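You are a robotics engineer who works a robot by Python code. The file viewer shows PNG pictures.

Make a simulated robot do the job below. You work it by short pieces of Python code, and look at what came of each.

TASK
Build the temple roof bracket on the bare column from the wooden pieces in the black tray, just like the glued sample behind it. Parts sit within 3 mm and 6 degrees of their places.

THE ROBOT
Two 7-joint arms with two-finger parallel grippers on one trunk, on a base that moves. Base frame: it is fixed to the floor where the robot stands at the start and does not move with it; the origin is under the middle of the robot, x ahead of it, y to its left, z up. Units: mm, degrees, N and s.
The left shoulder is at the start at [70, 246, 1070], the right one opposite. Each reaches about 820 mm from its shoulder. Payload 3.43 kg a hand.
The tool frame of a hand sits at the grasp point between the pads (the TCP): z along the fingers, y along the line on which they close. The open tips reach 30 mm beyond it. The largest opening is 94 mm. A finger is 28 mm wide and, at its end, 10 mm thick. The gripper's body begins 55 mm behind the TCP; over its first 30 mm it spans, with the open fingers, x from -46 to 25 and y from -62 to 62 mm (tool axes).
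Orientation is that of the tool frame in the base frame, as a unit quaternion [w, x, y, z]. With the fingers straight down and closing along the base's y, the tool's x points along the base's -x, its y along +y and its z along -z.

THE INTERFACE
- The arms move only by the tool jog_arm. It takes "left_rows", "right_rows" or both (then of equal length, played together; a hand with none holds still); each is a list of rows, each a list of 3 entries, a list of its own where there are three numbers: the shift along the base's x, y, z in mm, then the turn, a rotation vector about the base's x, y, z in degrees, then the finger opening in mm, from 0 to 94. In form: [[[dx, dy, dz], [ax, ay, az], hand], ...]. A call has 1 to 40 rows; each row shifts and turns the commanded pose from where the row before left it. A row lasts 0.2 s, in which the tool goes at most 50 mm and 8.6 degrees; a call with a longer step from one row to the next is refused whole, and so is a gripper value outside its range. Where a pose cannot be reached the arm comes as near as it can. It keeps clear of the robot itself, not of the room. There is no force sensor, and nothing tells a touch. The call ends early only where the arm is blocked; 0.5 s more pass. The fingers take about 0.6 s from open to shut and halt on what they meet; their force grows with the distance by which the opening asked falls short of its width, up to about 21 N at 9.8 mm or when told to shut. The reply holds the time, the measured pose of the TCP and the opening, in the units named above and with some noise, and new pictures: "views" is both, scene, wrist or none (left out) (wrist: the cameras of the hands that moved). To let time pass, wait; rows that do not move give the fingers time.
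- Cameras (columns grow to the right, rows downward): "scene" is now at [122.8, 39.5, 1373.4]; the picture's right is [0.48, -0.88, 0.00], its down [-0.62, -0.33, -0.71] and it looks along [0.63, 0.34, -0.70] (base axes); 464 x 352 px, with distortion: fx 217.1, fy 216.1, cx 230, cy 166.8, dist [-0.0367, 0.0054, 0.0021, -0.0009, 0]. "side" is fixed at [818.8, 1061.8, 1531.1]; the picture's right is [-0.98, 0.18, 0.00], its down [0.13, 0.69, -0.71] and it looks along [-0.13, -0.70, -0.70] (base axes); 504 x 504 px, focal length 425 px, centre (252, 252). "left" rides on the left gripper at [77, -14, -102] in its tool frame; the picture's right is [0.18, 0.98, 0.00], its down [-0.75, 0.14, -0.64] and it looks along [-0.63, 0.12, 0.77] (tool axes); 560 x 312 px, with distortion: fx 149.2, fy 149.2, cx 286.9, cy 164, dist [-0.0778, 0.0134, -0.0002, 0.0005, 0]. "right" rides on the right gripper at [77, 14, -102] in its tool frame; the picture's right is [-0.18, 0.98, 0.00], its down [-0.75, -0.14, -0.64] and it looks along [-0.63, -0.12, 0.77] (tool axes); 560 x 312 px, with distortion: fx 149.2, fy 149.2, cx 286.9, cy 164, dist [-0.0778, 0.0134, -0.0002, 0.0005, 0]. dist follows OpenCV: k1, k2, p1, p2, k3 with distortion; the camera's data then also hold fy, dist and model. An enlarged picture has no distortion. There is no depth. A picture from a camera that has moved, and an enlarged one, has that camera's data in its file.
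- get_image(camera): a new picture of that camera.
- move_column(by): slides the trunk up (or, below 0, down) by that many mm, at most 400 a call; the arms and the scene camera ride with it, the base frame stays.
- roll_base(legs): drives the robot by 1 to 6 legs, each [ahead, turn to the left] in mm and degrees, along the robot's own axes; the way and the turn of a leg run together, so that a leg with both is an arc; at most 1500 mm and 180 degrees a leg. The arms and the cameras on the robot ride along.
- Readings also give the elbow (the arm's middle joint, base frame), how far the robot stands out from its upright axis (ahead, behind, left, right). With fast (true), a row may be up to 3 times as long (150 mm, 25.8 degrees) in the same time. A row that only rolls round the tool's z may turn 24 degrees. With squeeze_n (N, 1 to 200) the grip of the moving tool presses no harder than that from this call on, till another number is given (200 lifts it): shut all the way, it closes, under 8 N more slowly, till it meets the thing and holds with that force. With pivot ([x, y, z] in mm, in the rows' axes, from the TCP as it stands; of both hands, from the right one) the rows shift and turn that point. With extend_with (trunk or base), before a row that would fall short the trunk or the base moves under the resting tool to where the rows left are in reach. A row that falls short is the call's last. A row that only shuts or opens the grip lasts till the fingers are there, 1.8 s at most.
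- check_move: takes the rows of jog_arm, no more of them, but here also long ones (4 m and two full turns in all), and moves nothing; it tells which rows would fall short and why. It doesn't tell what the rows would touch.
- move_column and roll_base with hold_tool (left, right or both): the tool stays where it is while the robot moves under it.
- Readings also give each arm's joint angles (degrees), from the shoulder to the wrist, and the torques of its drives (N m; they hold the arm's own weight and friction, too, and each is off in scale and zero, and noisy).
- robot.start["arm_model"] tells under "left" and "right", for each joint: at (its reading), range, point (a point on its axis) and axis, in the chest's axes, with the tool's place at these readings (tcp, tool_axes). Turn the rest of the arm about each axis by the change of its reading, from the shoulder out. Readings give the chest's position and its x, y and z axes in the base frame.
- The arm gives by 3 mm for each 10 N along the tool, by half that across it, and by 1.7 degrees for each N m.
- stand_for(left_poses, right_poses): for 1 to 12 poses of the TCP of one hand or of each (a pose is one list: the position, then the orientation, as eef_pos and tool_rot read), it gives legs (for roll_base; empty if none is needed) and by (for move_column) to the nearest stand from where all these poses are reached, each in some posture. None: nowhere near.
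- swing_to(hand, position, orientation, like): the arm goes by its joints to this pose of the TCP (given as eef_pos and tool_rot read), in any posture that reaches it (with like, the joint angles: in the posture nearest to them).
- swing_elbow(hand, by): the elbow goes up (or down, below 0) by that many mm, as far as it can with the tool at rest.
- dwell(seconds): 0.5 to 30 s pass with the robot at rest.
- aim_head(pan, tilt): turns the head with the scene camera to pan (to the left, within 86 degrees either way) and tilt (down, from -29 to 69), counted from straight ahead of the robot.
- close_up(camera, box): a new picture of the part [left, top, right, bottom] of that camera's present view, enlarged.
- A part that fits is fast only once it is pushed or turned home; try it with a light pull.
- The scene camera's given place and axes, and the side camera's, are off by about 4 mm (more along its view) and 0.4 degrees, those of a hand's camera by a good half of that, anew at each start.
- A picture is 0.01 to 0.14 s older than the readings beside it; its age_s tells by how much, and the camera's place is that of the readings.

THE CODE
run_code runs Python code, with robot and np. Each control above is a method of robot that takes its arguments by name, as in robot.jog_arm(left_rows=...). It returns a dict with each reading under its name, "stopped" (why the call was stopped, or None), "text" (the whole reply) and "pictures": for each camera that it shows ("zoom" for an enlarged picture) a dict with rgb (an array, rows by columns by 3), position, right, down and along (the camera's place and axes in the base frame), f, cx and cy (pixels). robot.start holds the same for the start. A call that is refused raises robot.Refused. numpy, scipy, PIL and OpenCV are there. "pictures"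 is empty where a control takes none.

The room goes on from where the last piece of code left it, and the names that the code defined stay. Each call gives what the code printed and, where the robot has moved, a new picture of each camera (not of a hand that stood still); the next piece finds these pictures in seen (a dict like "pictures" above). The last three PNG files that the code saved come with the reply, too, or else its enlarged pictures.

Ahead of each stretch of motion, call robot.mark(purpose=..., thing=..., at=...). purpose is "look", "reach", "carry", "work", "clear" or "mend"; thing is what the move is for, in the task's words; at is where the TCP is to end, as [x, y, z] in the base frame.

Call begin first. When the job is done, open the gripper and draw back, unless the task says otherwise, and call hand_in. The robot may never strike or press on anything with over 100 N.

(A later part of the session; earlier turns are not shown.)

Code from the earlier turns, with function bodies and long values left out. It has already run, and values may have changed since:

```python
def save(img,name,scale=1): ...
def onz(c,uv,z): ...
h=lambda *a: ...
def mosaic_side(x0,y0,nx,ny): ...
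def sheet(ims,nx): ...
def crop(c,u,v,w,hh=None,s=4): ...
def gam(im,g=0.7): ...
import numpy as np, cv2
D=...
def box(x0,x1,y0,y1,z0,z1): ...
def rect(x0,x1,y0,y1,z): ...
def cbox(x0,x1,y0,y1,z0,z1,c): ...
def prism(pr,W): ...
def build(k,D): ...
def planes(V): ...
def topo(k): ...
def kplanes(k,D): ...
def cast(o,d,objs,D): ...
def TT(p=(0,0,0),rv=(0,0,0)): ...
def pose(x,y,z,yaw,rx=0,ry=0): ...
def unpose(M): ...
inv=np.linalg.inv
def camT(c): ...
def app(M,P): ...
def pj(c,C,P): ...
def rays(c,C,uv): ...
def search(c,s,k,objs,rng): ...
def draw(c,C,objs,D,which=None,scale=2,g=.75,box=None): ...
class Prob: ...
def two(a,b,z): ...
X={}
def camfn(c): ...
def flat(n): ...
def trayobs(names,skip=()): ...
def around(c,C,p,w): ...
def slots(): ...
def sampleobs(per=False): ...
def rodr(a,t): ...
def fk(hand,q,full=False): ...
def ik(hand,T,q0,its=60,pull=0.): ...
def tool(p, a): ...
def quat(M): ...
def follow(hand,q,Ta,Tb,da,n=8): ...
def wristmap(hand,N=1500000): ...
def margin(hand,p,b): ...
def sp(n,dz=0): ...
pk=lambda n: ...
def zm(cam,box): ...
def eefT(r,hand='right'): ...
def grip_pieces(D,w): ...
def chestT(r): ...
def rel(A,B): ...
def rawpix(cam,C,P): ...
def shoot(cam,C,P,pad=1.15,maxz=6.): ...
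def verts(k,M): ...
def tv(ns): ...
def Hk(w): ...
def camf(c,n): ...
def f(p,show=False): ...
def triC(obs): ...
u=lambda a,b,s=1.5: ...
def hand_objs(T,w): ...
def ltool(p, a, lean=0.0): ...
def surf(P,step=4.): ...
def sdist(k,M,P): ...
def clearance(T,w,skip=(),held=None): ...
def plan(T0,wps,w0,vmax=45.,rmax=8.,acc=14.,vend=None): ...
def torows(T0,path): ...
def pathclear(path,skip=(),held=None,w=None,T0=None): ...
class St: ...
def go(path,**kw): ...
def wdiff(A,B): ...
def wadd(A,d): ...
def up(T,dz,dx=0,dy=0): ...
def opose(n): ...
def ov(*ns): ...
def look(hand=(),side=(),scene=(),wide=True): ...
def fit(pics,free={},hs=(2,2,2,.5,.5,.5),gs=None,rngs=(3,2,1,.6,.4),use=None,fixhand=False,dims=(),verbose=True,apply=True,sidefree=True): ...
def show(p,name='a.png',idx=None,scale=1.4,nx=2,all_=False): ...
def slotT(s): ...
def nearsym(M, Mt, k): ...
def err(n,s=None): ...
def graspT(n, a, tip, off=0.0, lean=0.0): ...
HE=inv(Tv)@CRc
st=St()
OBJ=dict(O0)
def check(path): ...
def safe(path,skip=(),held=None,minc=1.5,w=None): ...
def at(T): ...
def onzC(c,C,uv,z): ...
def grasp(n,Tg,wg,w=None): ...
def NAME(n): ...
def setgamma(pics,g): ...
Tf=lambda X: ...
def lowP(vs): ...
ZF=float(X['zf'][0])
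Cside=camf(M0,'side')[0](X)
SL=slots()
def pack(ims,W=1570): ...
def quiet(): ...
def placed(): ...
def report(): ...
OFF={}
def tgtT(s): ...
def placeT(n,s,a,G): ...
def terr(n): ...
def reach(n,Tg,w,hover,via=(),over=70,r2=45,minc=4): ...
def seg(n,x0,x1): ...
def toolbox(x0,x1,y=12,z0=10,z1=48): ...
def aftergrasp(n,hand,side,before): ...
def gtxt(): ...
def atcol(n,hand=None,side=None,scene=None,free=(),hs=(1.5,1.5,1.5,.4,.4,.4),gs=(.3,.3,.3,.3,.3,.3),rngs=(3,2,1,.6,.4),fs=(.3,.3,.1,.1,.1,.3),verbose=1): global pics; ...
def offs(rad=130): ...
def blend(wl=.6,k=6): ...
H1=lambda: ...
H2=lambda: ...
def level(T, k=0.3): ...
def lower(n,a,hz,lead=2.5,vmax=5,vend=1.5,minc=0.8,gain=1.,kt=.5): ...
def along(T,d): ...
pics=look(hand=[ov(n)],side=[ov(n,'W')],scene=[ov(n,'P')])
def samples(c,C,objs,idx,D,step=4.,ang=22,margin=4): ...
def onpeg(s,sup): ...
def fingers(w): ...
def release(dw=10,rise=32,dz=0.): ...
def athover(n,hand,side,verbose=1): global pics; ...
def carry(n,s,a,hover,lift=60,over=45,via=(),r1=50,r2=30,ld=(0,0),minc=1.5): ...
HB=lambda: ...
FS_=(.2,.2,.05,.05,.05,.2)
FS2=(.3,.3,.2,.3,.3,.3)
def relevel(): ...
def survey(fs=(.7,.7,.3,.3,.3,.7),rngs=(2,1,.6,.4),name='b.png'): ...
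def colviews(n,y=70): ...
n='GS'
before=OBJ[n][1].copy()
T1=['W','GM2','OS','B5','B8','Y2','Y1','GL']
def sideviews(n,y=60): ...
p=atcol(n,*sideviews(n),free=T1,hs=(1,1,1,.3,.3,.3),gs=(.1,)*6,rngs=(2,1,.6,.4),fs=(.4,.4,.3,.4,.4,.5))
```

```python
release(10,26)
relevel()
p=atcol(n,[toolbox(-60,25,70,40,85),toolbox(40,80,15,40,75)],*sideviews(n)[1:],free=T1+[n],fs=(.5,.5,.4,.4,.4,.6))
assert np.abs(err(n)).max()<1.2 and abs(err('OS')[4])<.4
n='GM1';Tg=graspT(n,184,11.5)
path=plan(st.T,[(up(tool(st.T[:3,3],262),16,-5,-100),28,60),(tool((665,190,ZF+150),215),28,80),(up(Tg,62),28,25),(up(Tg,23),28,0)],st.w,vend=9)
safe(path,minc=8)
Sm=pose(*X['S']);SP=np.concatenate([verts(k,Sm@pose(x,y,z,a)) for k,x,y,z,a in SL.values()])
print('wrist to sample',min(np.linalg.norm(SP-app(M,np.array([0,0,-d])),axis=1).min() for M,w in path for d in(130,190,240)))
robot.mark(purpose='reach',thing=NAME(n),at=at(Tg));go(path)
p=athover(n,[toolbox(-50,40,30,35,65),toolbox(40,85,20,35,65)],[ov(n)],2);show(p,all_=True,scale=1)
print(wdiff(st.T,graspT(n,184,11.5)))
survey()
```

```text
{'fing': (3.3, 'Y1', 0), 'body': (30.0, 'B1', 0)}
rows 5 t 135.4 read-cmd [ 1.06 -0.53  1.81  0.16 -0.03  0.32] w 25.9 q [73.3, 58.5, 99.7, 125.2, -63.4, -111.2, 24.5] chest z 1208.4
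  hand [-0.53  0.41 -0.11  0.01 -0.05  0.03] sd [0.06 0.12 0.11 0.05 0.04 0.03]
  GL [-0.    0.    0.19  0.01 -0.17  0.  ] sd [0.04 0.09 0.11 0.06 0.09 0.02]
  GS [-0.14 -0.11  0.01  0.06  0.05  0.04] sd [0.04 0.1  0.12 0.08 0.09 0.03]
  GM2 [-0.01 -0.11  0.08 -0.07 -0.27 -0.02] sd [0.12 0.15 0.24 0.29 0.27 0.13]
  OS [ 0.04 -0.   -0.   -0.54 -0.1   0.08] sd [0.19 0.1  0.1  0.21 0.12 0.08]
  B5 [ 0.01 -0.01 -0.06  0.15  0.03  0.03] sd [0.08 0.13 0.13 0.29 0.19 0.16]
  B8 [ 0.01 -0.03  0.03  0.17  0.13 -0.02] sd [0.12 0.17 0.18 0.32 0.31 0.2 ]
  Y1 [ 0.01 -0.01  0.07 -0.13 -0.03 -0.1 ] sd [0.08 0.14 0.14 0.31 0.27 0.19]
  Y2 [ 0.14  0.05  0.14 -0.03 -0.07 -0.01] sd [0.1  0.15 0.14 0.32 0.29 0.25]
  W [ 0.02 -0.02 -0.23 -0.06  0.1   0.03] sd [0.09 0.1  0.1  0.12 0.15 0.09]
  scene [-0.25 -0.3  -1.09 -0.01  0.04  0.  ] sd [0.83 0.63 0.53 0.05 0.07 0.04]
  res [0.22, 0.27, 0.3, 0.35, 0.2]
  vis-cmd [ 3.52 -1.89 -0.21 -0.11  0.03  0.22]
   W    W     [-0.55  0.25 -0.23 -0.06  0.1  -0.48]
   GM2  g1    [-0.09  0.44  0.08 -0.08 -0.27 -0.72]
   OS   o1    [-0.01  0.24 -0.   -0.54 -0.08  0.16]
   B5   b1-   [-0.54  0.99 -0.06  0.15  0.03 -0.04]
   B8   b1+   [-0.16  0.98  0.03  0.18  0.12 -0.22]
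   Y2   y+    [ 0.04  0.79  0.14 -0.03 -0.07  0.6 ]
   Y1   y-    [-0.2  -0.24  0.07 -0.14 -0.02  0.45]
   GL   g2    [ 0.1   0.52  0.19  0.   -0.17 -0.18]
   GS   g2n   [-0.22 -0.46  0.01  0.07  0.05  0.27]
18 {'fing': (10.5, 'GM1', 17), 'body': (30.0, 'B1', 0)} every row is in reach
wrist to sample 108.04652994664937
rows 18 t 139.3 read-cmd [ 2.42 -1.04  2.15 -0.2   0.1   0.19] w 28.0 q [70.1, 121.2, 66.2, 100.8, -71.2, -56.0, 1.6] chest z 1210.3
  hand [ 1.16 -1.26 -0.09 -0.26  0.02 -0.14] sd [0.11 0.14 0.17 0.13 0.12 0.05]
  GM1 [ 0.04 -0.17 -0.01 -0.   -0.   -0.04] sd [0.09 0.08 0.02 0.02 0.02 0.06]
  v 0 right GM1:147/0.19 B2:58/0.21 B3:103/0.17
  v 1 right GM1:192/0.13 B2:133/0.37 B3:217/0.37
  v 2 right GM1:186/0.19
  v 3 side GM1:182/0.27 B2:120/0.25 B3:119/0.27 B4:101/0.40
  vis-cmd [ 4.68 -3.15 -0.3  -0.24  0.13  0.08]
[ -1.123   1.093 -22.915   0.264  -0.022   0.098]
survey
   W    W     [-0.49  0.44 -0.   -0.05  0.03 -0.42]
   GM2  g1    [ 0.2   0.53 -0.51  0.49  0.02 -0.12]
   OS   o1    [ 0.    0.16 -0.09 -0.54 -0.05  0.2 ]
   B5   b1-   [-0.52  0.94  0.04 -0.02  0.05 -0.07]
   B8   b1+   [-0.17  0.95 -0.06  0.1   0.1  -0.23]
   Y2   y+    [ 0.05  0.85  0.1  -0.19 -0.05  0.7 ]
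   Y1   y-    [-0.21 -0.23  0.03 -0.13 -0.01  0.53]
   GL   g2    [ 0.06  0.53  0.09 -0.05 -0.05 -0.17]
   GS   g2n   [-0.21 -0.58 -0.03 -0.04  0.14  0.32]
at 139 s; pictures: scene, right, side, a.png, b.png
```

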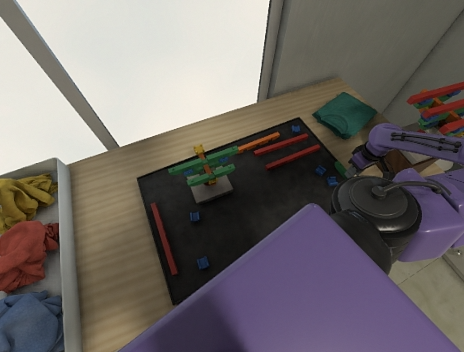

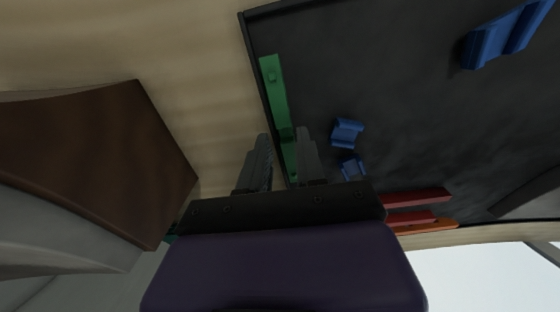

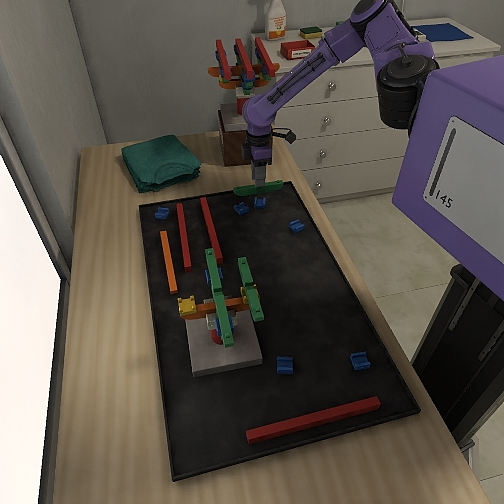

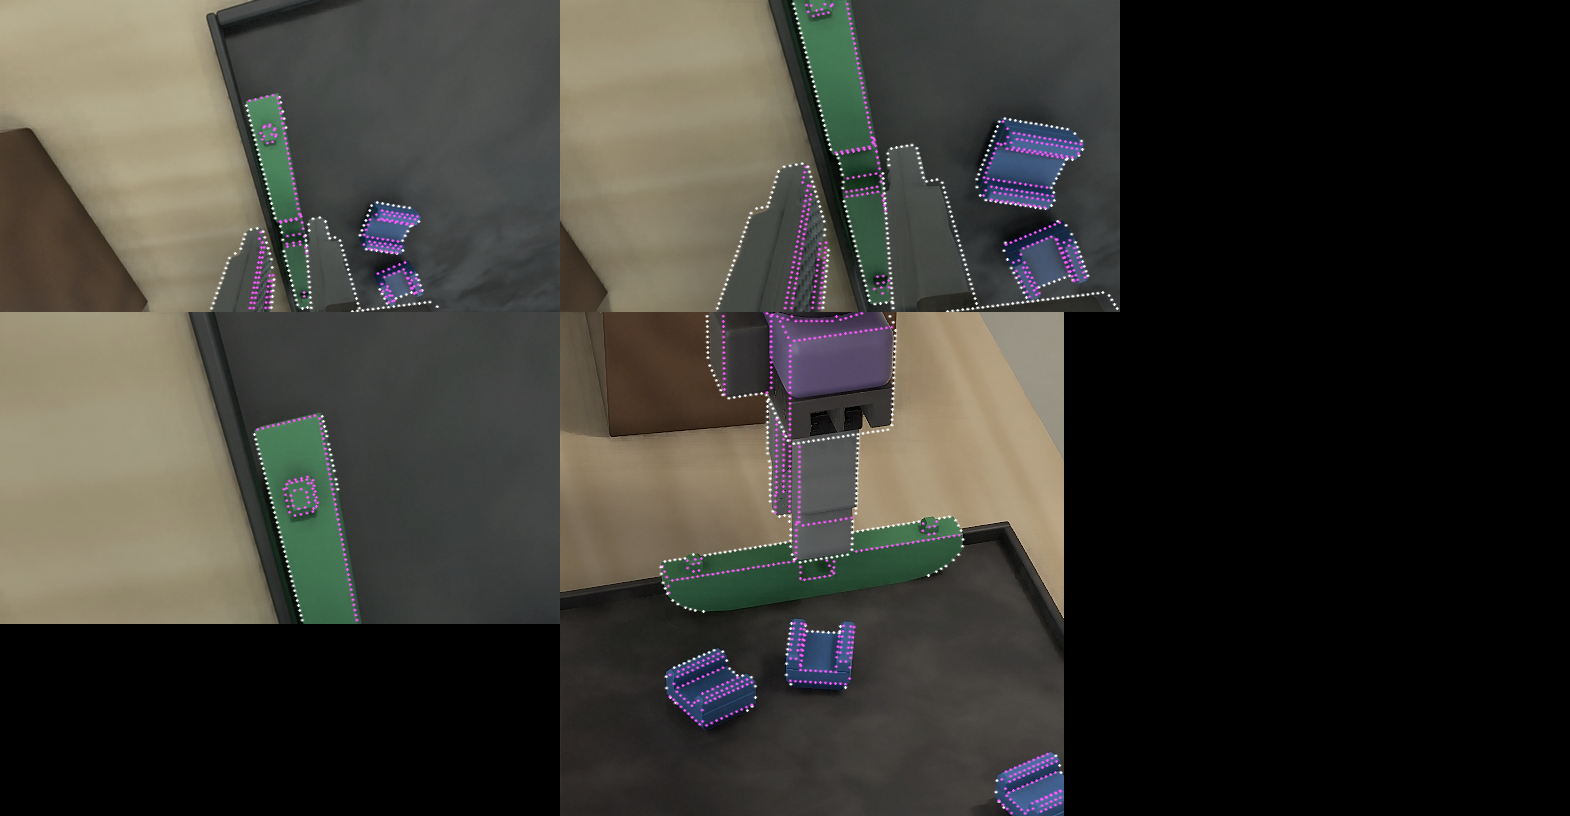

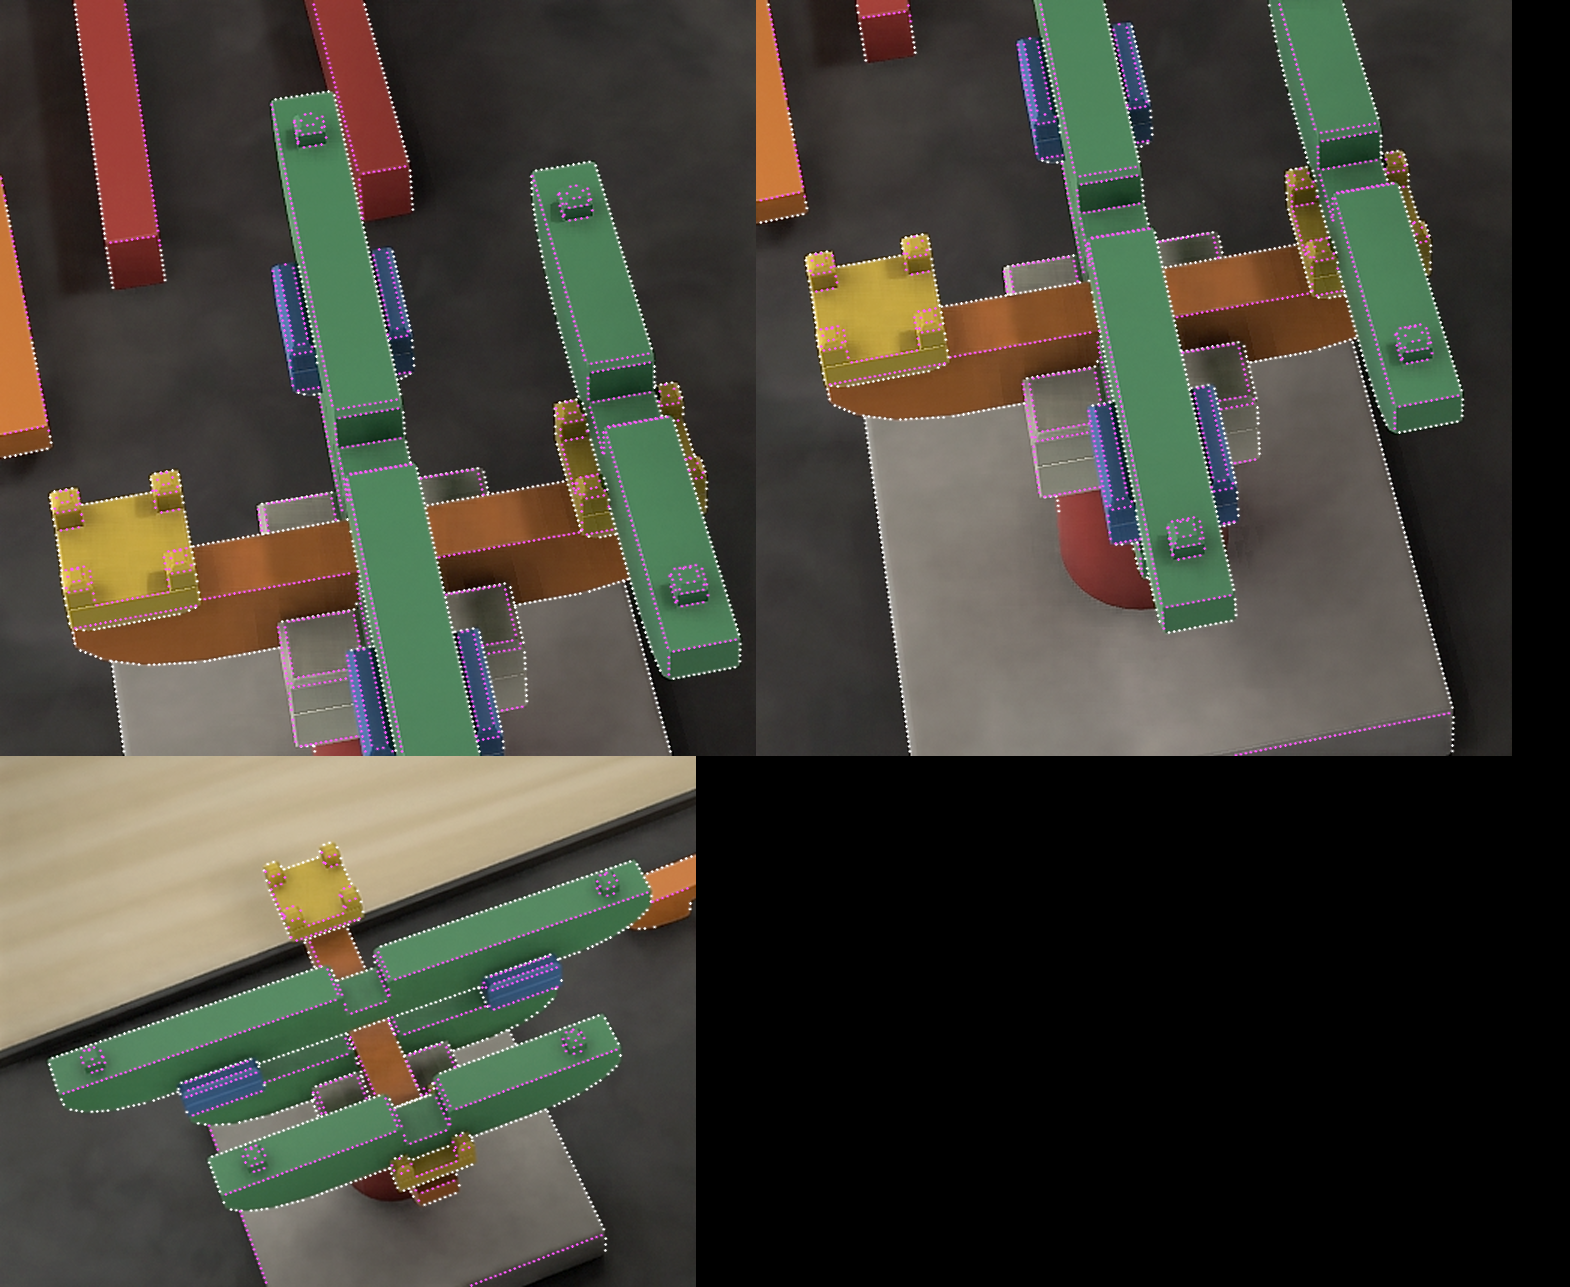

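```python
OBJ['GM2']=('GM',OBJ['C'][1]@pose(-.3,.55,104,89.5))
Ch=st.T@HE
c0=np.array([[494,24,ZF+9.]])
za=shoot('right',Ch,c0+box(-8,8,-8,8,-9,3));zb=shoot('side',Cside,c0+box(-8,8,-8,8,-9,3))
def rimimg(c,C):
    im=gam(c['rgb'],.55);im=cv2.resize(im,None,fx=1.4,fy=1.4,interpolation=cv2.INTER_CUBIC);return im
save(pack([rimimg(za,Ch),rimimg(zb,Cside)]),'a.png')
```

```text
at 139 s; pictures: a.png
```

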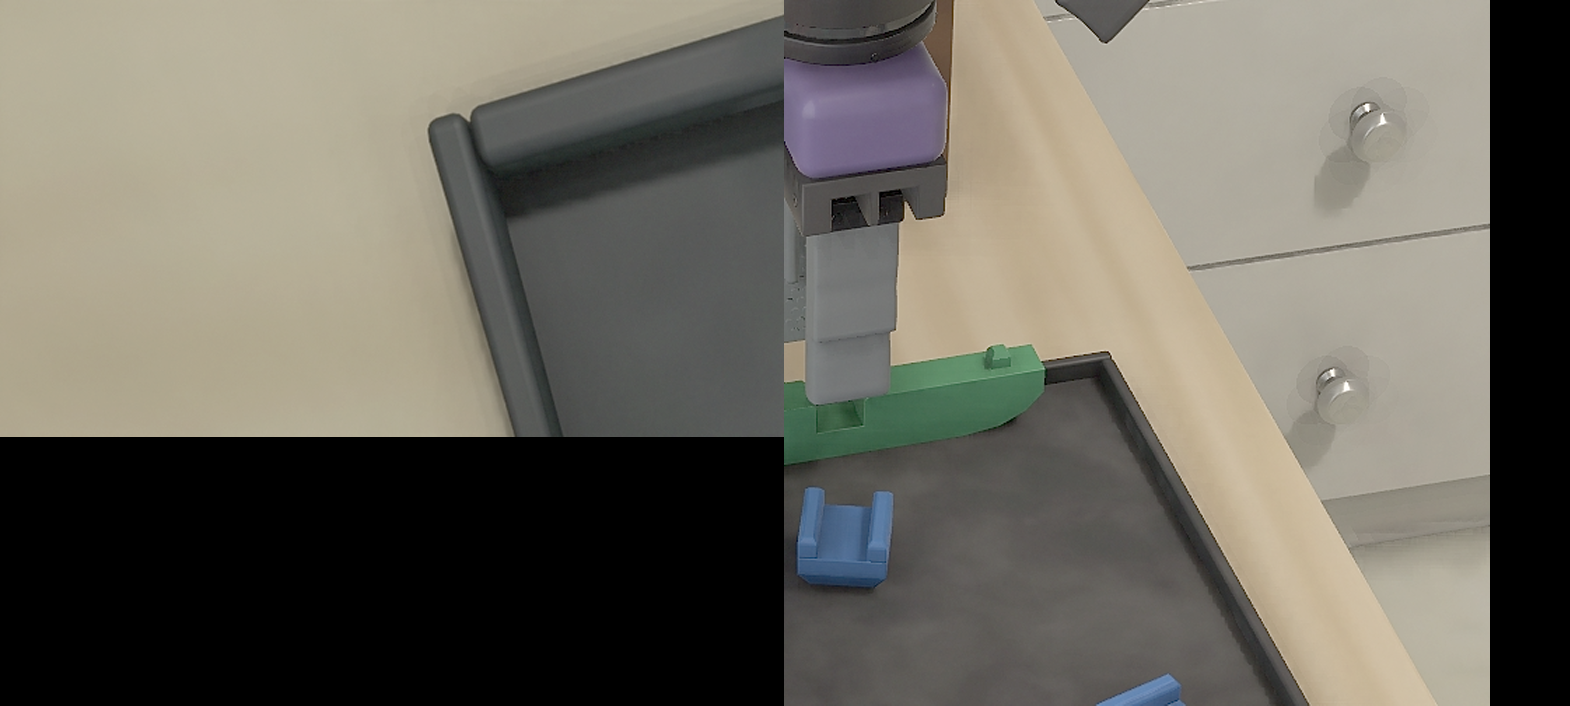

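```python
pr_,e=triC([(za,Ch,u(440,126,1.4)),(zb,Cside,u(1107-784,353,1.4))]);print(pr_-[0,0,ZF],e)
assert pr_[2]-ZF<10.6
before=OBJ[n][1].copy()
grasp(n,graspT(n,184,13.5),9)
p=aftergrasp(n,[toolbox(-50,25),toolbox(40,80)],[ov(n)],before)
OFF['g2f']=(.05,.75,.0,.3)
EXP=np.array([3.8,-2.0,-.3,0,0,0])
carry(n,'g2f',272,12,lift=55,over=42,via=[(tool((760,240,ZF+235),235),110),(tool((850,440,ZF+238),268),60)],r1=28,r2=22)
T1=['W','OS','B5','B8','Y2','Y1','GL','GS']
relevel()
p=atcol(n,*sideviews(n),free=T1,hs=(2.5,2.5,2.5,.5,.5,.5),gs=(.6,)*6,rngs=(4,3,2,1,.6,.4),verbose=1,fs=FS_);show(p,scale=1.2,idx=[1,2,3,4])
```

```text
[505.441  24.556   7.765] [0.461 0.017]
5 {'fing': (5.2, 'GM1', 1), 'body': (30.0, 'B1', 0)} every row is in reach
rows 6 t 141.3 read-cmd [ 1.74 -1.53  1.46  0.11 -0.09  0.09] w 15.4 q [71.1, 118.5, 62.2, 98.4, -71.5, -52.1, -0.1] chest z 1210.3
  hand [ 0.11 -0.17 -0.17  0.22 -0.07 -0.06] sd [0.11 0.15 0.16 0.17 0.12 0.07]
  grip [-0.14  0.23 -0.09  0.19 -0.03  0.11] sd [0.07 0.1  0.17 0.19 0.14 0.06]
  res [0.16, 0.34, 0.17, 0.26]
  vis-cmd [ 4.79 -3.32 -0.47 -0.02  0.06  0.03]
G [-0.14 -0.23 43.59  0.19  0.03 -0.11] moved [ 0.32 -0.23 -0.26  0.02 -0.05  0.06]
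22 {'fing': (17.2, 'Y2', 21), 'body': (30.0, 'B1', 0), 'held': (3.7, 'Y2', 21)} every row is in reach
rows 22 t 146.3 read-cmd [ 1.74  1.46  1.46  0.34 -0.35 -0.06] w 15.4 q [72.6, 48.1, 103.0, 98.1, -65.2, -111.2, 7.5] chest z 1207.8
  hand [ 0.52  0.22 -0.21  0.11 -0.45 -0.07] sd [0.05 0.06 0.1  0.03 0.04 0.02]
  grip [-0.11  0.09  0.15  0.11 -0.13 -0.11] sd [0.06 0.04 0.12 0.11 0.09 0.03]
  GL [ 0.01 -0.    0.01 -0.01  0.04  0.02] sd [0.02 0.06 0.04 0.04 0.04 0.02]
  GS [-0.01  0.04 -0.    0.    0.   -0.01] sd [0.04 0.06 0.04 0.04 0.05 0.04]
  OS [-0.05  0.27 -0.    0.   -0.02  0.03] sd [0.11 0.04 0.04 0.05 0.04 0.05]
  B5 [ 0.03 -0.04  0.    0.    0.01 -0.01] sd [0.04 0.07 0.05 0.05 0.05 0.12]
  B8 [ 0.04 -0.04 -0.    0.    0.01  0.02] sd [0.04 0.08 0.05 0.05 0.05 0.13]
  Y1 [ 0.02 -0.07 -0.02  0.    0.   -0.04] sd [0.04 0.08 0.05 0.05 0.05 0.15]
  Y2 [-0.01  0.    0.01  0.    0.    0.02] sd [0.05 0.09 0.05 0.05 0.05 0.16]
  W [ 0.14 -0.02 -0.02 -0.01  0.    0.04] sd [0.05 0.05 0.04 0.05 0.05 0.07]
  scene [-0.04 -0.95 -1.52 -0.06  0.02 -0.04] sd [0.74 0.55 0.43 0.04 0.06 0.03]
  res [0.25, 0.29, 0.39, 0.24, 0.21]
  vis-cmd [ 4.32 -1.78 -0.51  0.11 -0.45 -0.07]
G [-0.25 -0.33 43.44  0.31  0.15 -0.  ] 
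TO TARGET [ 0.9   0.42 11.94  0.02 -0.49 -0.18]
   W    W     [-0.35  0.42 -0.02 -0.01  0.   -0.39]
   GM2  g1    [-0.3   0.55  0.    0.    0.   -0.5 ]
   OS   o1    [-0.04  0.43 -0.    0.   -0.02  0.23]
   B5   b1-   [-0.5   0.9   0.    0.    0.   -0.08]
   B8   b1+   [-0.13  0.92 -0.    0.    0.01 -0.21]
   Y2   y+    [0.05 0.86 0.01 0.   0.   0.72]
   Y1   y-    [-0.19 -0.3  -0.02  0.    0.    0.49]
   GL   g2    [ 0.07  0.52  0.01 -0.01  0.04 -0.16]
   GS   g2n   [-0.22 -0.54 -0.    0.    0.    0.31]
at 146 s; pictures: scene, right, side, a.png
```

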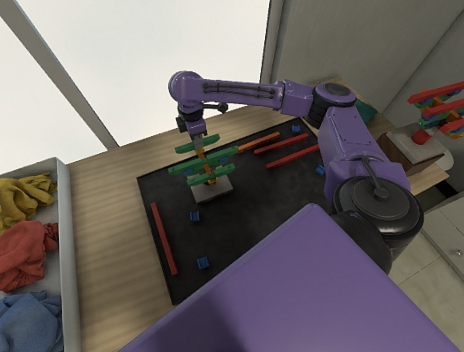

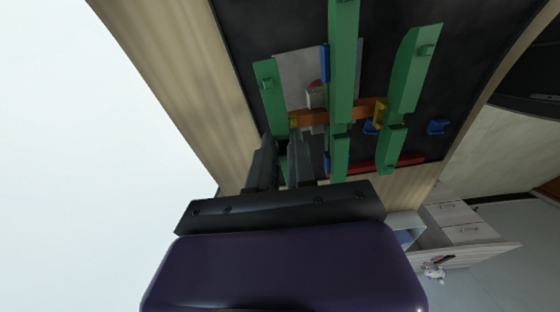

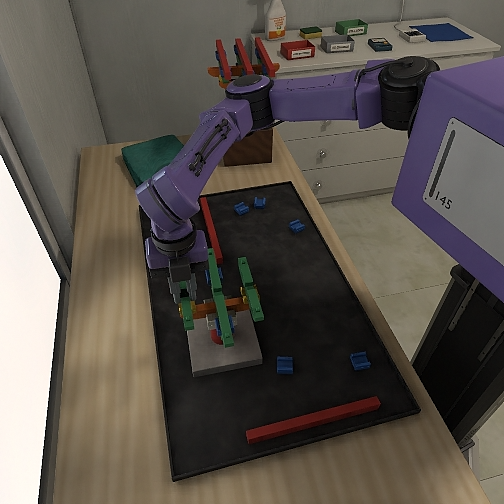

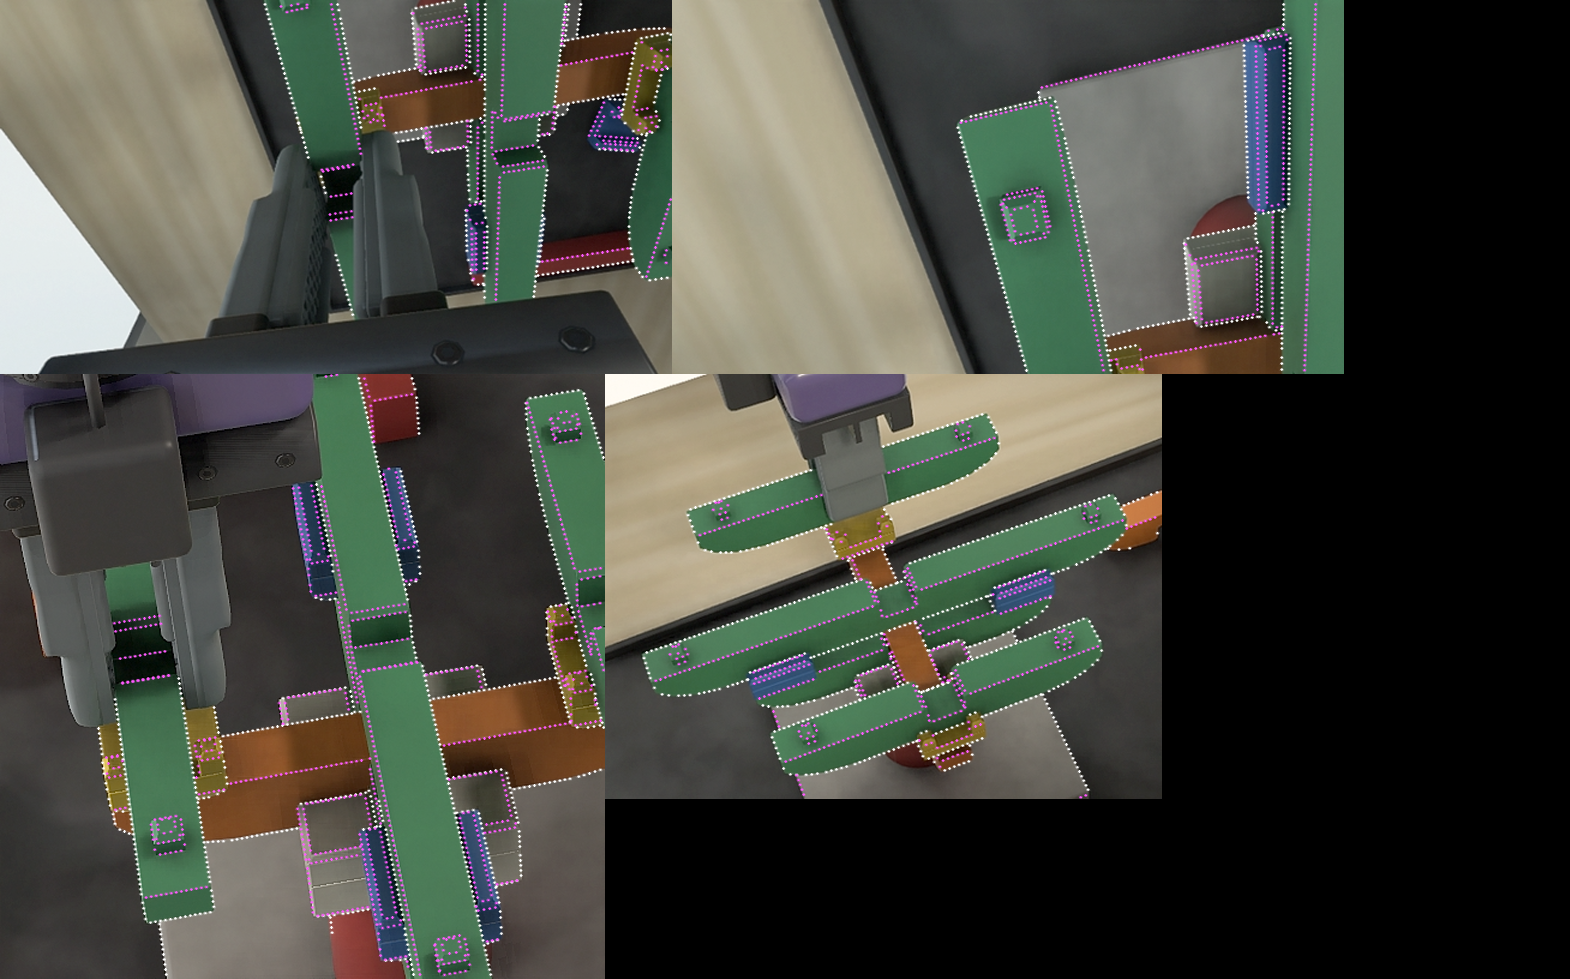

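```python
OFF['g2f']=(.05,.85,.0,.25)
lower(n,272,4.0,lead=3,vmax=4,gain=.75,vend=2.5,kt=.6)
relevel()
p=atcol(n,*sideviews(n),free=T1,hs=(1,1,1,.3,.3,.3),gs=(.1,)*6,rngs=(2,1,.6,.4),fs=FS2);quiet()
```

```text
{'fing': (9.4, 'Y2', 3), 'body': (30.0, 'B1', 0), 'held': (0.2, 'Y2', 2)}
rows 4 t 147.6 read-cmd [-0.62  0.5   0.9   0.27 -0.07 -0.15] w 15.4 q [71.9, 48.1, 102.7, 97.8, -65.9, -110.1, 6.7] chest z 1207.8
  hand [-0.82  0.11 -0.17  0.16  0.18 -0.07] sd [0.05 0.07 0.1  0.03 0.04 0.02]
  grip [ 0.04 -0.01 -0.02 -0.01  0.01  0.02] sd [0.04 0.03 0.08 0.07 0.06 0.03]
  GL [-0.07 -0.    0.04 -0.03  0.23  0.01] sd [0.04 0.07 0.07 0.06 0.1  0.02]
  GS [-0.02 -0.01  0.02 -0.03  0.03  0.02] sd [0.05 0.07 0.08 0.07 0.13 0.04]
  OS [ 0.04  0.08  0.02  0.16 -0.12  0.03] sd [0.12 0.07 0.07 0.16 0.08 0.05]
  B5 [-0.04  0.05  0.02  0.07  0.11 -0.07] sd [0.07 0.11 0.11 0.24 0.17 0.14]
  B8 [-0.03 -0.01 -0.03  0.02  0.11 -0.01] sd [0.09 0.12 0.12 0.26 0.23 0.16]
  Y1 [-0.03 -0.05 -0.08  0.01  0.02 -0.02] sd [0.07 0.12 0.1  0.25 0.24 0.19]
  Y2 [-0.18 -0.01  0.08  0.01 -0.15 -0.07] sd [0.1  0.16 0.14 0.26 0.25 0.21]
  W [ 0.01 -0.05 -0.07 -0.07 -0.04  0.03] sd [0.07 0.08 0.08 0.12 0.12 0.08]
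  scene [-0.01 -0.99 -1.59 -0.07  0.02 -0.05] sd [0.75 0.57 0.46 0.05 0.06 0.03]
  res [0.22, 0.27, 0.33, 0.26, 0.21]
  vis-cmd [ 3.5  -1.68 -0.68  0.27 -0.27 -0.14]
G [-0.21 -0.32 43.47  0.3   0.15 -0.02] 
TO TARGET [-0.73  0.3   3.81  0.19 -0.01 -0.09]
   W    W     [-0.35  0.37 -0.07 -0.07 -0.04 -0.35]
   GM2  g1    [-0.3   0.55  0.    0.    0.   -0.5 ]
   OS   o1    [ 0.    0.51  0.02  0.16 -0.12  0.26]
   B5   b1-   [-0.53  0.95  0.02  0.07  0.1  -0.15]
   B8   b1+   [-0.16  0.91 -0.03  0.02  0.11 -0.23]
   Y2   y+    [-0.13  0.86  0.08  0.   -0.15  0.64]
   Y1   y-    [-0.22 -0.35 -0.08  0.01  0.02  0.47]
   GL   g2    [ 0.    0.52  0.04 -0.02  0.23 -0.15]
   GS   g2n   [-0.24 -0.55  0.02 -0.03  0.03  0.33]
at 148 s; pictures: scene, right, side, a.png
```

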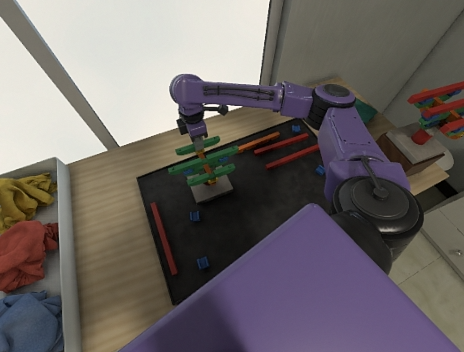

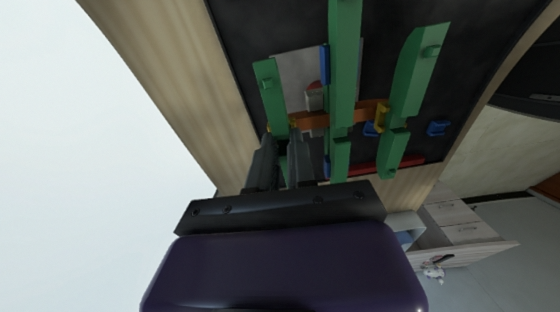

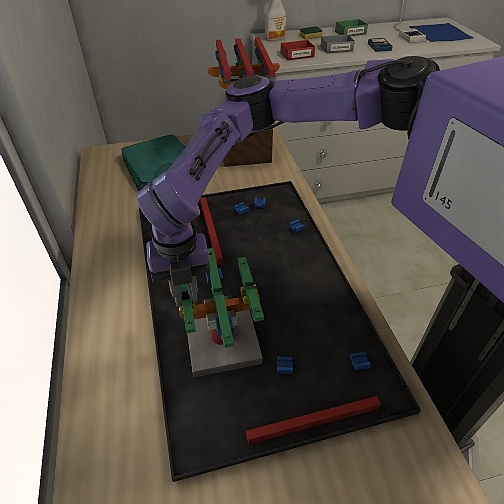

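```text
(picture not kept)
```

```python
lower(n,272,0.2,lead=1.5,vmax=3,gain=.45,vend=2.5,kt=.5)
relevel()
p=atcol(n,*sideviews(n),free=T1,hs=(1,1,1,.3,.3,.3),gs=(.1,)*6,rngs=(2,1,.6,.4),fs=(.4,.4,.3,.4,.4,.5));quiet()
```

```text
{'fing': (5.4, 'Y2', 2), 'body': (30.0, 'B1', 0), 'held': (0.0, 'Y2', 0)}
rows 3 t 148.4 read-cmd [0.35 0.36 2.61 0.04 0.08 0.29] w 15.4 q [72.0, 47.6, 102.3, 97.1, -65.9, -110.4, 6.2] chest z 1207.8
  hand [ 0.64  0.12  1.11 -0.33  0.17  0.45] sd [0.05 0.08 0.11 0.03 0.04 0.02]
  grip [ 0.04  0.01  0.01 -0.01  0.01 -0.01] sd [0.04 0.03 0.08 0.07 0.07 0.03]
  GL [ 0.   -0.03  0.02 -0.01  0.22 -0.  ] sd [0.04 0.08 0.09 0.06 0.1  0.02]
  GS [ 0.01 -0.07  0.    0.    0.01 -0.01] sd [0.05 0.08 0.09 0.08 0.14 0.04]
  OS [ 0.03 -0.03 -0.04  0.22 -0.13  0.01] sd [0.13 0.08 0.08 0.17 0.09 0.05]
  B5 [ 0.01 -0.06 -0.04  0.14  0.06 -0.05] sd [0.07 0.12 0.12 0.29 0.18 0.15]
  B8 [-0.01 -0.03 -0.07  0.09  0.16 -0.  ] sd [0.11 0.14 0.14 0.31 0.28 0.18]
  Y1 [-0.01 -0.05 -0.15 -0.    0.03  0.01] sd [0.08 0.14 0.12 0.31 0.29 0.22]
  Y2 [ 0.08  0.03  0.15 -0.03 -0.14  0.13] sd [0.13 0.19 0.17 0.33 0.31 0.26]
  W [ 0.02 -0.07 -0.12 -0.11 -0.06  0.03] sd [0.08 0.09 0.09 0.12 0.13 0.08]
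  scene [ 0.17 -0.8  -1.7  -0.06  0.01 -0.03] sd [0.76 0.58 0.47 0.05 0.06 0.03]
  res [0.21, 0.26, 0.28, 0.24, 0.21]
  vis-cmd [ 4.14 -1.56  0.43 -0.05 -0.1   0.3 ]
G [-0.17 -0.33 43.45  0.29  0.13 -0.01] 
TO TARGET [ 0.12 -0.02  1.32 -0.22  0.18  0.38]
   W    W     [-0.33  0.29 -0.12 -0.11 -0.06 -0.33]
   GM2  g1    [-0.3   0.55  0.    0.    0.   -0.5 ]
   OS   o1    [ 0.03  0.48 -0.04  0.22 -0.13  0.27]
   B5   b1-   [-0.52  0.89 -0.04  0.15  0.06 -0.2 ]
   B8   b1+   [-0.17  0.88 -0.07  0.1   0.16 -0.23]
   Y2   y+    [-0.06  0.88  0.15 -0.03 -0.14  0.78]
   Y1   y-    [-0.24 -0.4  -0.15 -0.    0.03  0.48]
   GL   g2    [ 0.    0.49  0.02 -0.01  0.22 -0.16]
   GS   g2n   [-0.23 -0.62  0.    0.    0.01  0.32]
at 148 s; pictures: scene, side, a.png
```

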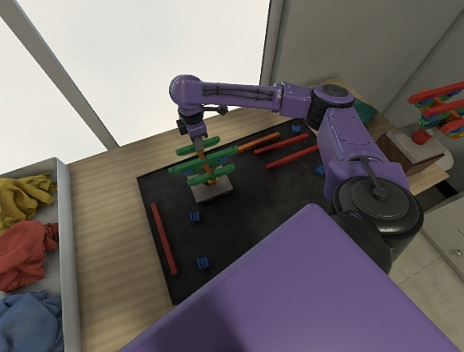

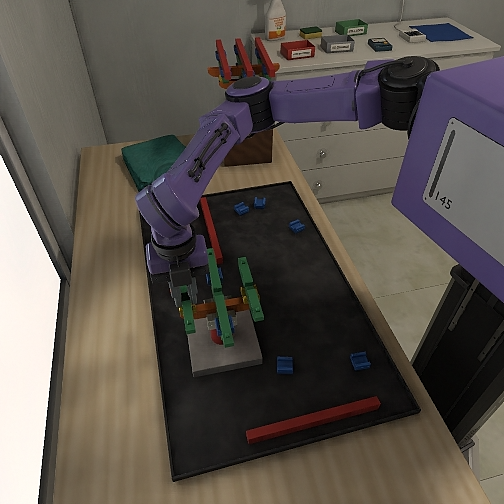

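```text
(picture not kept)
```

```python
import inspect
print(n,terr(n))
release(10,26,dz=1.15)
relevel()
p=atcol(n,[toolbox(-60,25,70,40,85),toolbox(40,80,15,40,75)],*sideviews(n)[1:],free=T1+[n],fs=(.5,.5,.4,.4,.4,.6))
show(p,idx=[0,1,3,4],scale=1.3)
```

```text
GM1 [ 0.12 -0.02  1.32 -0.22  0.18  0.38]
{'fing': (4.7, 'GM1', 0), 'body': (30.0, 'B1', 0)}
rows 7 t 150.4 read-cmd [ 3.25 -0.84  1.06  0.04  0.08  0.29] w 26.8 q [73.3, 47.9, 103.9, 97.8, -62.8, -113.9, 8.2] chest z 1211.0
  hand [ 0.17 -0.77 -0.95  0.   -0.06  0.02] sd [0.05 0.09 0.12 0.03 0.04 0.02]
  GM1 [ 0.3  -0.01  0.09  0.03 -0.14 -0.02] sd [0.04 0.08 0.1  0.07 0.1  0.03]
  GL [ 0.   -0.01  0.02 -0.04  0.23 -0.  ] sd [0.04 0.08 0.09 0.06 0.1  0.02]
  GS [ 0.02 -0.01  0.02 -0.03  0.14  0.03] sd [0.05 0.08 0.1  0.08 0.14 0.04]
  OS [-0.01 -0.01 -0.05  0.14 -0.08  0.02] sd [0.14 0.08 0.08 0.18 0.09 0.05]
  B5 [-0.   -0.02 -0.06  0.09  0.12  0.05] sd [0.07 0.13 0.13 0.3  0.18 0.15]
  B8 [ 0.02  0.02 -0.05  0.06  0.11  0.01] sd [0.11 0.15 0.15 0.32 0.28 0.18]
  Y1 [ 0.03 -0.06 -0.15 -0.01  0.1   0.02] sd [0.08 0.14 0.12 0.3  0.28 0.22]
  Y2 [ 0.08 -0.03  0.1  -0.05 -0.13 -0.16] sd [0.09 0.14 0.13 0.29 0.27 0.19]
  W [-0.02  0.02 -0.09 -0.13 -0.04 -0.02] sd [0.08 0.09 0.09 0.12 0.13 0.08]
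  scene [ 0.13 -0.81 -1.73 -0.06  0.01 -0.05] sd [0.76 0.59 0.47 0.05 0.06 0.03]
  res [0.23, 0.26, 0.35, 0.22, 0.2]
  vis-cmd [ 4.31 -2.33 -0.52 -0.05 -0.16  0.32]
   W    W     [-0.35  0.31 -0.09 -0.13 -0.03 -0.35]
   GM2  g1    [-0.3   0.55  0.    0.    0.   -0.5 ]
   OS   o1    [ 0.02  0.47 -0.05  0.14 -0.09  0.29]
   B5   b1-   [-0.52  0.87 -0.06  0.09  0.12 -0.15]
   B8   b1+   [-0.16  0.9  -0.05  0.07  0.1  -0.22]
   Y2   y+    [ 0.02  0.85  0.1  -0.06 -0.13  0.62]
   Y1   y-    [-0.2  -0.46 -0.15 -0.    0.1   0.5 ]
   GL   g2    [ 0.    0.48  0.02 -0.04  0.23 -0.16]
   GS   g2n   [-0.21 -0.63  0.02 -0.02  0.15  0.35]
   GM1  g2f   [ 0.47  0.82  0.09  0.02 -0.14  0.61]
at 150 s; pictures: scene, right, side, a.png
```

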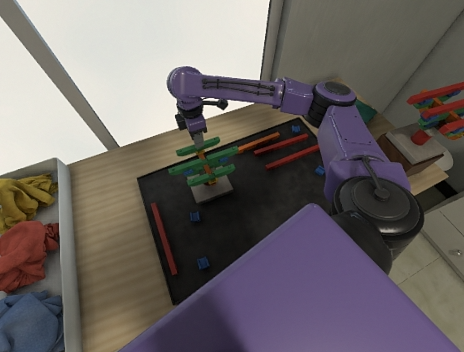

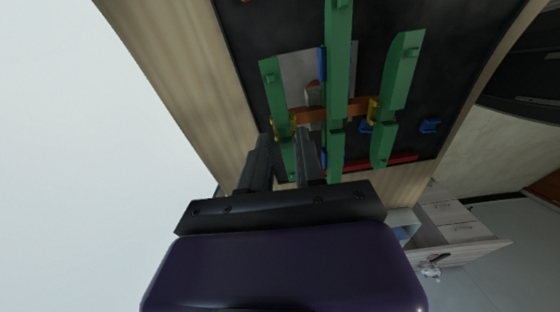

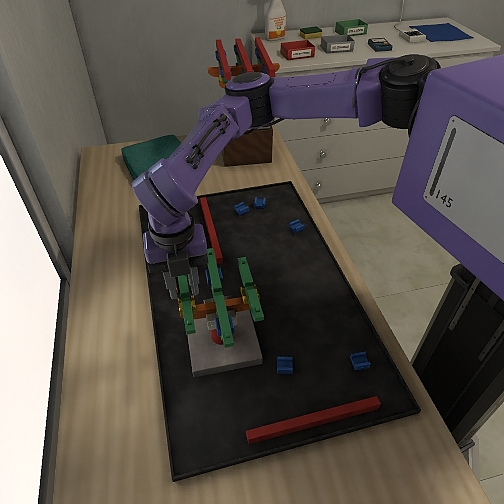

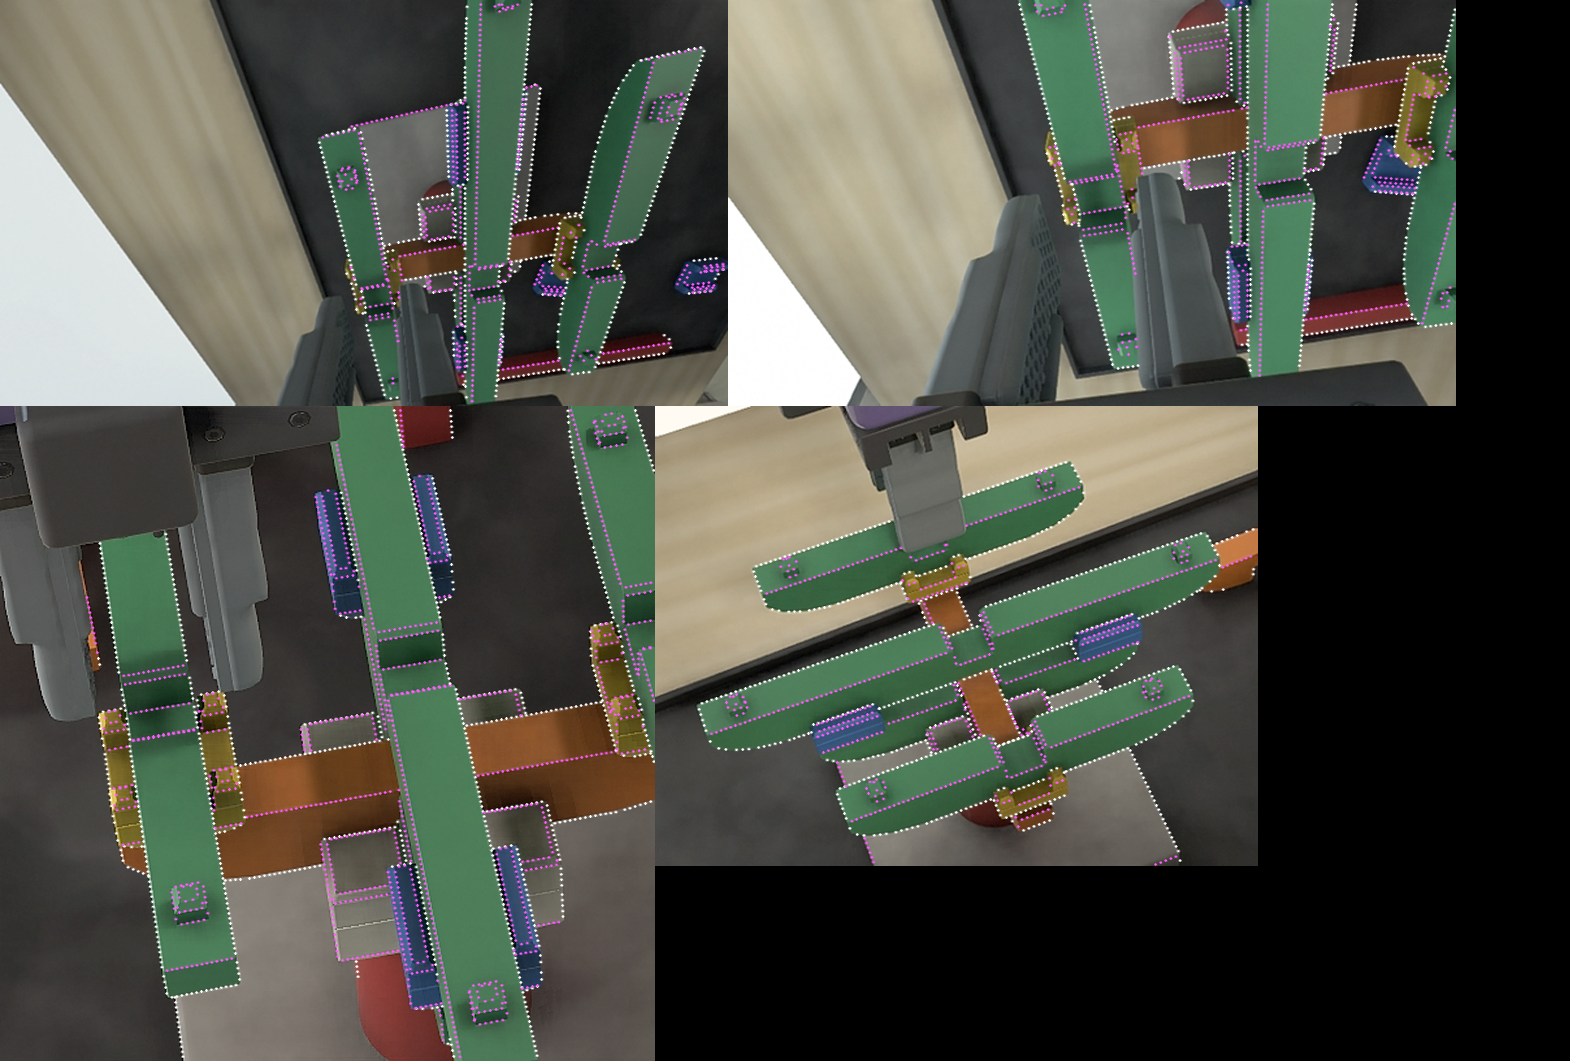

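```python
T1=T1+['GM1']
n='OL'
print({k:round(v,2) for k,v in D.items()})
print(unpose(OBJ[n][1]))
Tg=graspT(n,274,11,30)
print(at(Tg),at(st.T))
G_=inv(Tg)@OBJ[n][1]
OFF['o2']=(0,.25,0,.5)
Tp=placeT(n,'o2',182,G_);print(at(Tp))
print(clearance(Tg,28),clearance(Tp,26,skip=('OL',)))
wps=[(up(st.T,25,10,-40),28,20),(up(Tg,70),28,45),(up(Tg,23),28,0)]
path=plan(st.T,wps,st.w,vmax=45,acc=14,vend=9)
print(len(path),pathclear(path),check(path))
wps=[(up(Tg,165),28,120),(up(Tg,23),28,0)]
path=plan(st.T,wps,st.w,vmax=45,acc=14,vend=9)
print(len(path),pathclear(path),check(path))
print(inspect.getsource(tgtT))
import vis2
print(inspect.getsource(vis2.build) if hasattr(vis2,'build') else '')
```

```text
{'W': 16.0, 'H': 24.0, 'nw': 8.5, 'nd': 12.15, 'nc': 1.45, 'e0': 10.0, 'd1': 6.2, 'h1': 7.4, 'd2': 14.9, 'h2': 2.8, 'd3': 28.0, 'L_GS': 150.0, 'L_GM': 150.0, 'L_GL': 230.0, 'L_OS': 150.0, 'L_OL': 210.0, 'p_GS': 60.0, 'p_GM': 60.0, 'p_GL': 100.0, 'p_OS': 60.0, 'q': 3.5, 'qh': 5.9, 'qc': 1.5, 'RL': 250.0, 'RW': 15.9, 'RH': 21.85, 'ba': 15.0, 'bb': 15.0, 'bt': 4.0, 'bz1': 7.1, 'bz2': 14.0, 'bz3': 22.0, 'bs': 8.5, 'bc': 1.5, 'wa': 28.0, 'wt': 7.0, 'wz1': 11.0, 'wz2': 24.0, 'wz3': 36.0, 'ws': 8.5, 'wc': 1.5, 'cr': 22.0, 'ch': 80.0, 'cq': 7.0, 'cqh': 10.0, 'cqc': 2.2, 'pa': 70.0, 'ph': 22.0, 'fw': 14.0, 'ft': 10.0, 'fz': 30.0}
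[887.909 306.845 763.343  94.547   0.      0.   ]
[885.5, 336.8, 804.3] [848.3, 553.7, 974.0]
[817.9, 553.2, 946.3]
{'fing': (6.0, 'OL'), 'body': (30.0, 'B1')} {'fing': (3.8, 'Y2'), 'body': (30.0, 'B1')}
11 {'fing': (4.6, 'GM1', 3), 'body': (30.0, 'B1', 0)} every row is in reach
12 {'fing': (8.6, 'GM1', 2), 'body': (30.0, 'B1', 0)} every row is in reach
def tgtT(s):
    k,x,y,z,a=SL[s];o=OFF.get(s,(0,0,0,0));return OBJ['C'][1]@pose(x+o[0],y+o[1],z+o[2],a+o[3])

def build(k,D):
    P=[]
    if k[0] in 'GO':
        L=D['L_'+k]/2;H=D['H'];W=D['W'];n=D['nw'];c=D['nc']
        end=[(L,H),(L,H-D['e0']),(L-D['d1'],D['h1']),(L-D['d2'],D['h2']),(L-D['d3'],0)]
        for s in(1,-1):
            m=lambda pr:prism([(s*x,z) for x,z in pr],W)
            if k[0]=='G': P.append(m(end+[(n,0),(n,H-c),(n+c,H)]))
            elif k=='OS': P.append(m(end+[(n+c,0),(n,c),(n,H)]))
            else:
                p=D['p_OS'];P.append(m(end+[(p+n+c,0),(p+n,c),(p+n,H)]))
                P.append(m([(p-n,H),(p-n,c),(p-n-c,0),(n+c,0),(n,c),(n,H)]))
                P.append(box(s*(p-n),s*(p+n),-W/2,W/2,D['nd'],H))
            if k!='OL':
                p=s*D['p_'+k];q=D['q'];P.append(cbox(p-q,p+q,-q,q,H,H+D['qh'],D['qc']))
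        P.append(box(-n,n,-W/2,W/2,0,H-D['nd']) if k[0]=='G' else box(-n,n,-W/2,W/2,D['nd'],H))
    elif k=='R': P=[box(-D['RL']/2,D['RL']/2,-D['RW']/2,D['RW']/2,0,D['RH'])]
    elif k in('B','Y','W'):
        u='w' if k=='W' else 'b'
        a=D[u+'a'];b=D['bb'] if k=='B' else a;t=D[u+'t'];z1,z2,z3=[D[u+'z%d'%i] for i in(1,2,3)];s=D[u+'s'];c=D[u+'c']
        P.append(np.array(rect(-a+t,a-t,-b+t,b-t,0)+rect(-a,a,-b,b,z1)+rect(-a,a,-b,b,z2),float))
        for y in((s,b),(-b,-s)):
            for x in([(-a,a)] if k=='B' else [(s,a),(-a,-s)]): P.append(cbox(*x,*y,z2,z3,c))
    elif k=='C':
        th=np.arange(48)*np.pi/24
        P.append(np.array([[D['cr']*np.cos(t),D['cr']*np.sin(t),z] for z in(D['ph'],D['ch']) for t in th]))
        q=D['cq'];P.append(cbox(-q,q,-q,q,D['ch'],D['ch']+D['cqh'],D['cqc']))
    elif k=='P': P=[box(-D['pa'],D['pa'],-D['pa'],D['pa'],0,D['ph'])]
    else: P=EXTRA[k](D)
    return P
at 150 s; pictures: scene, side
```

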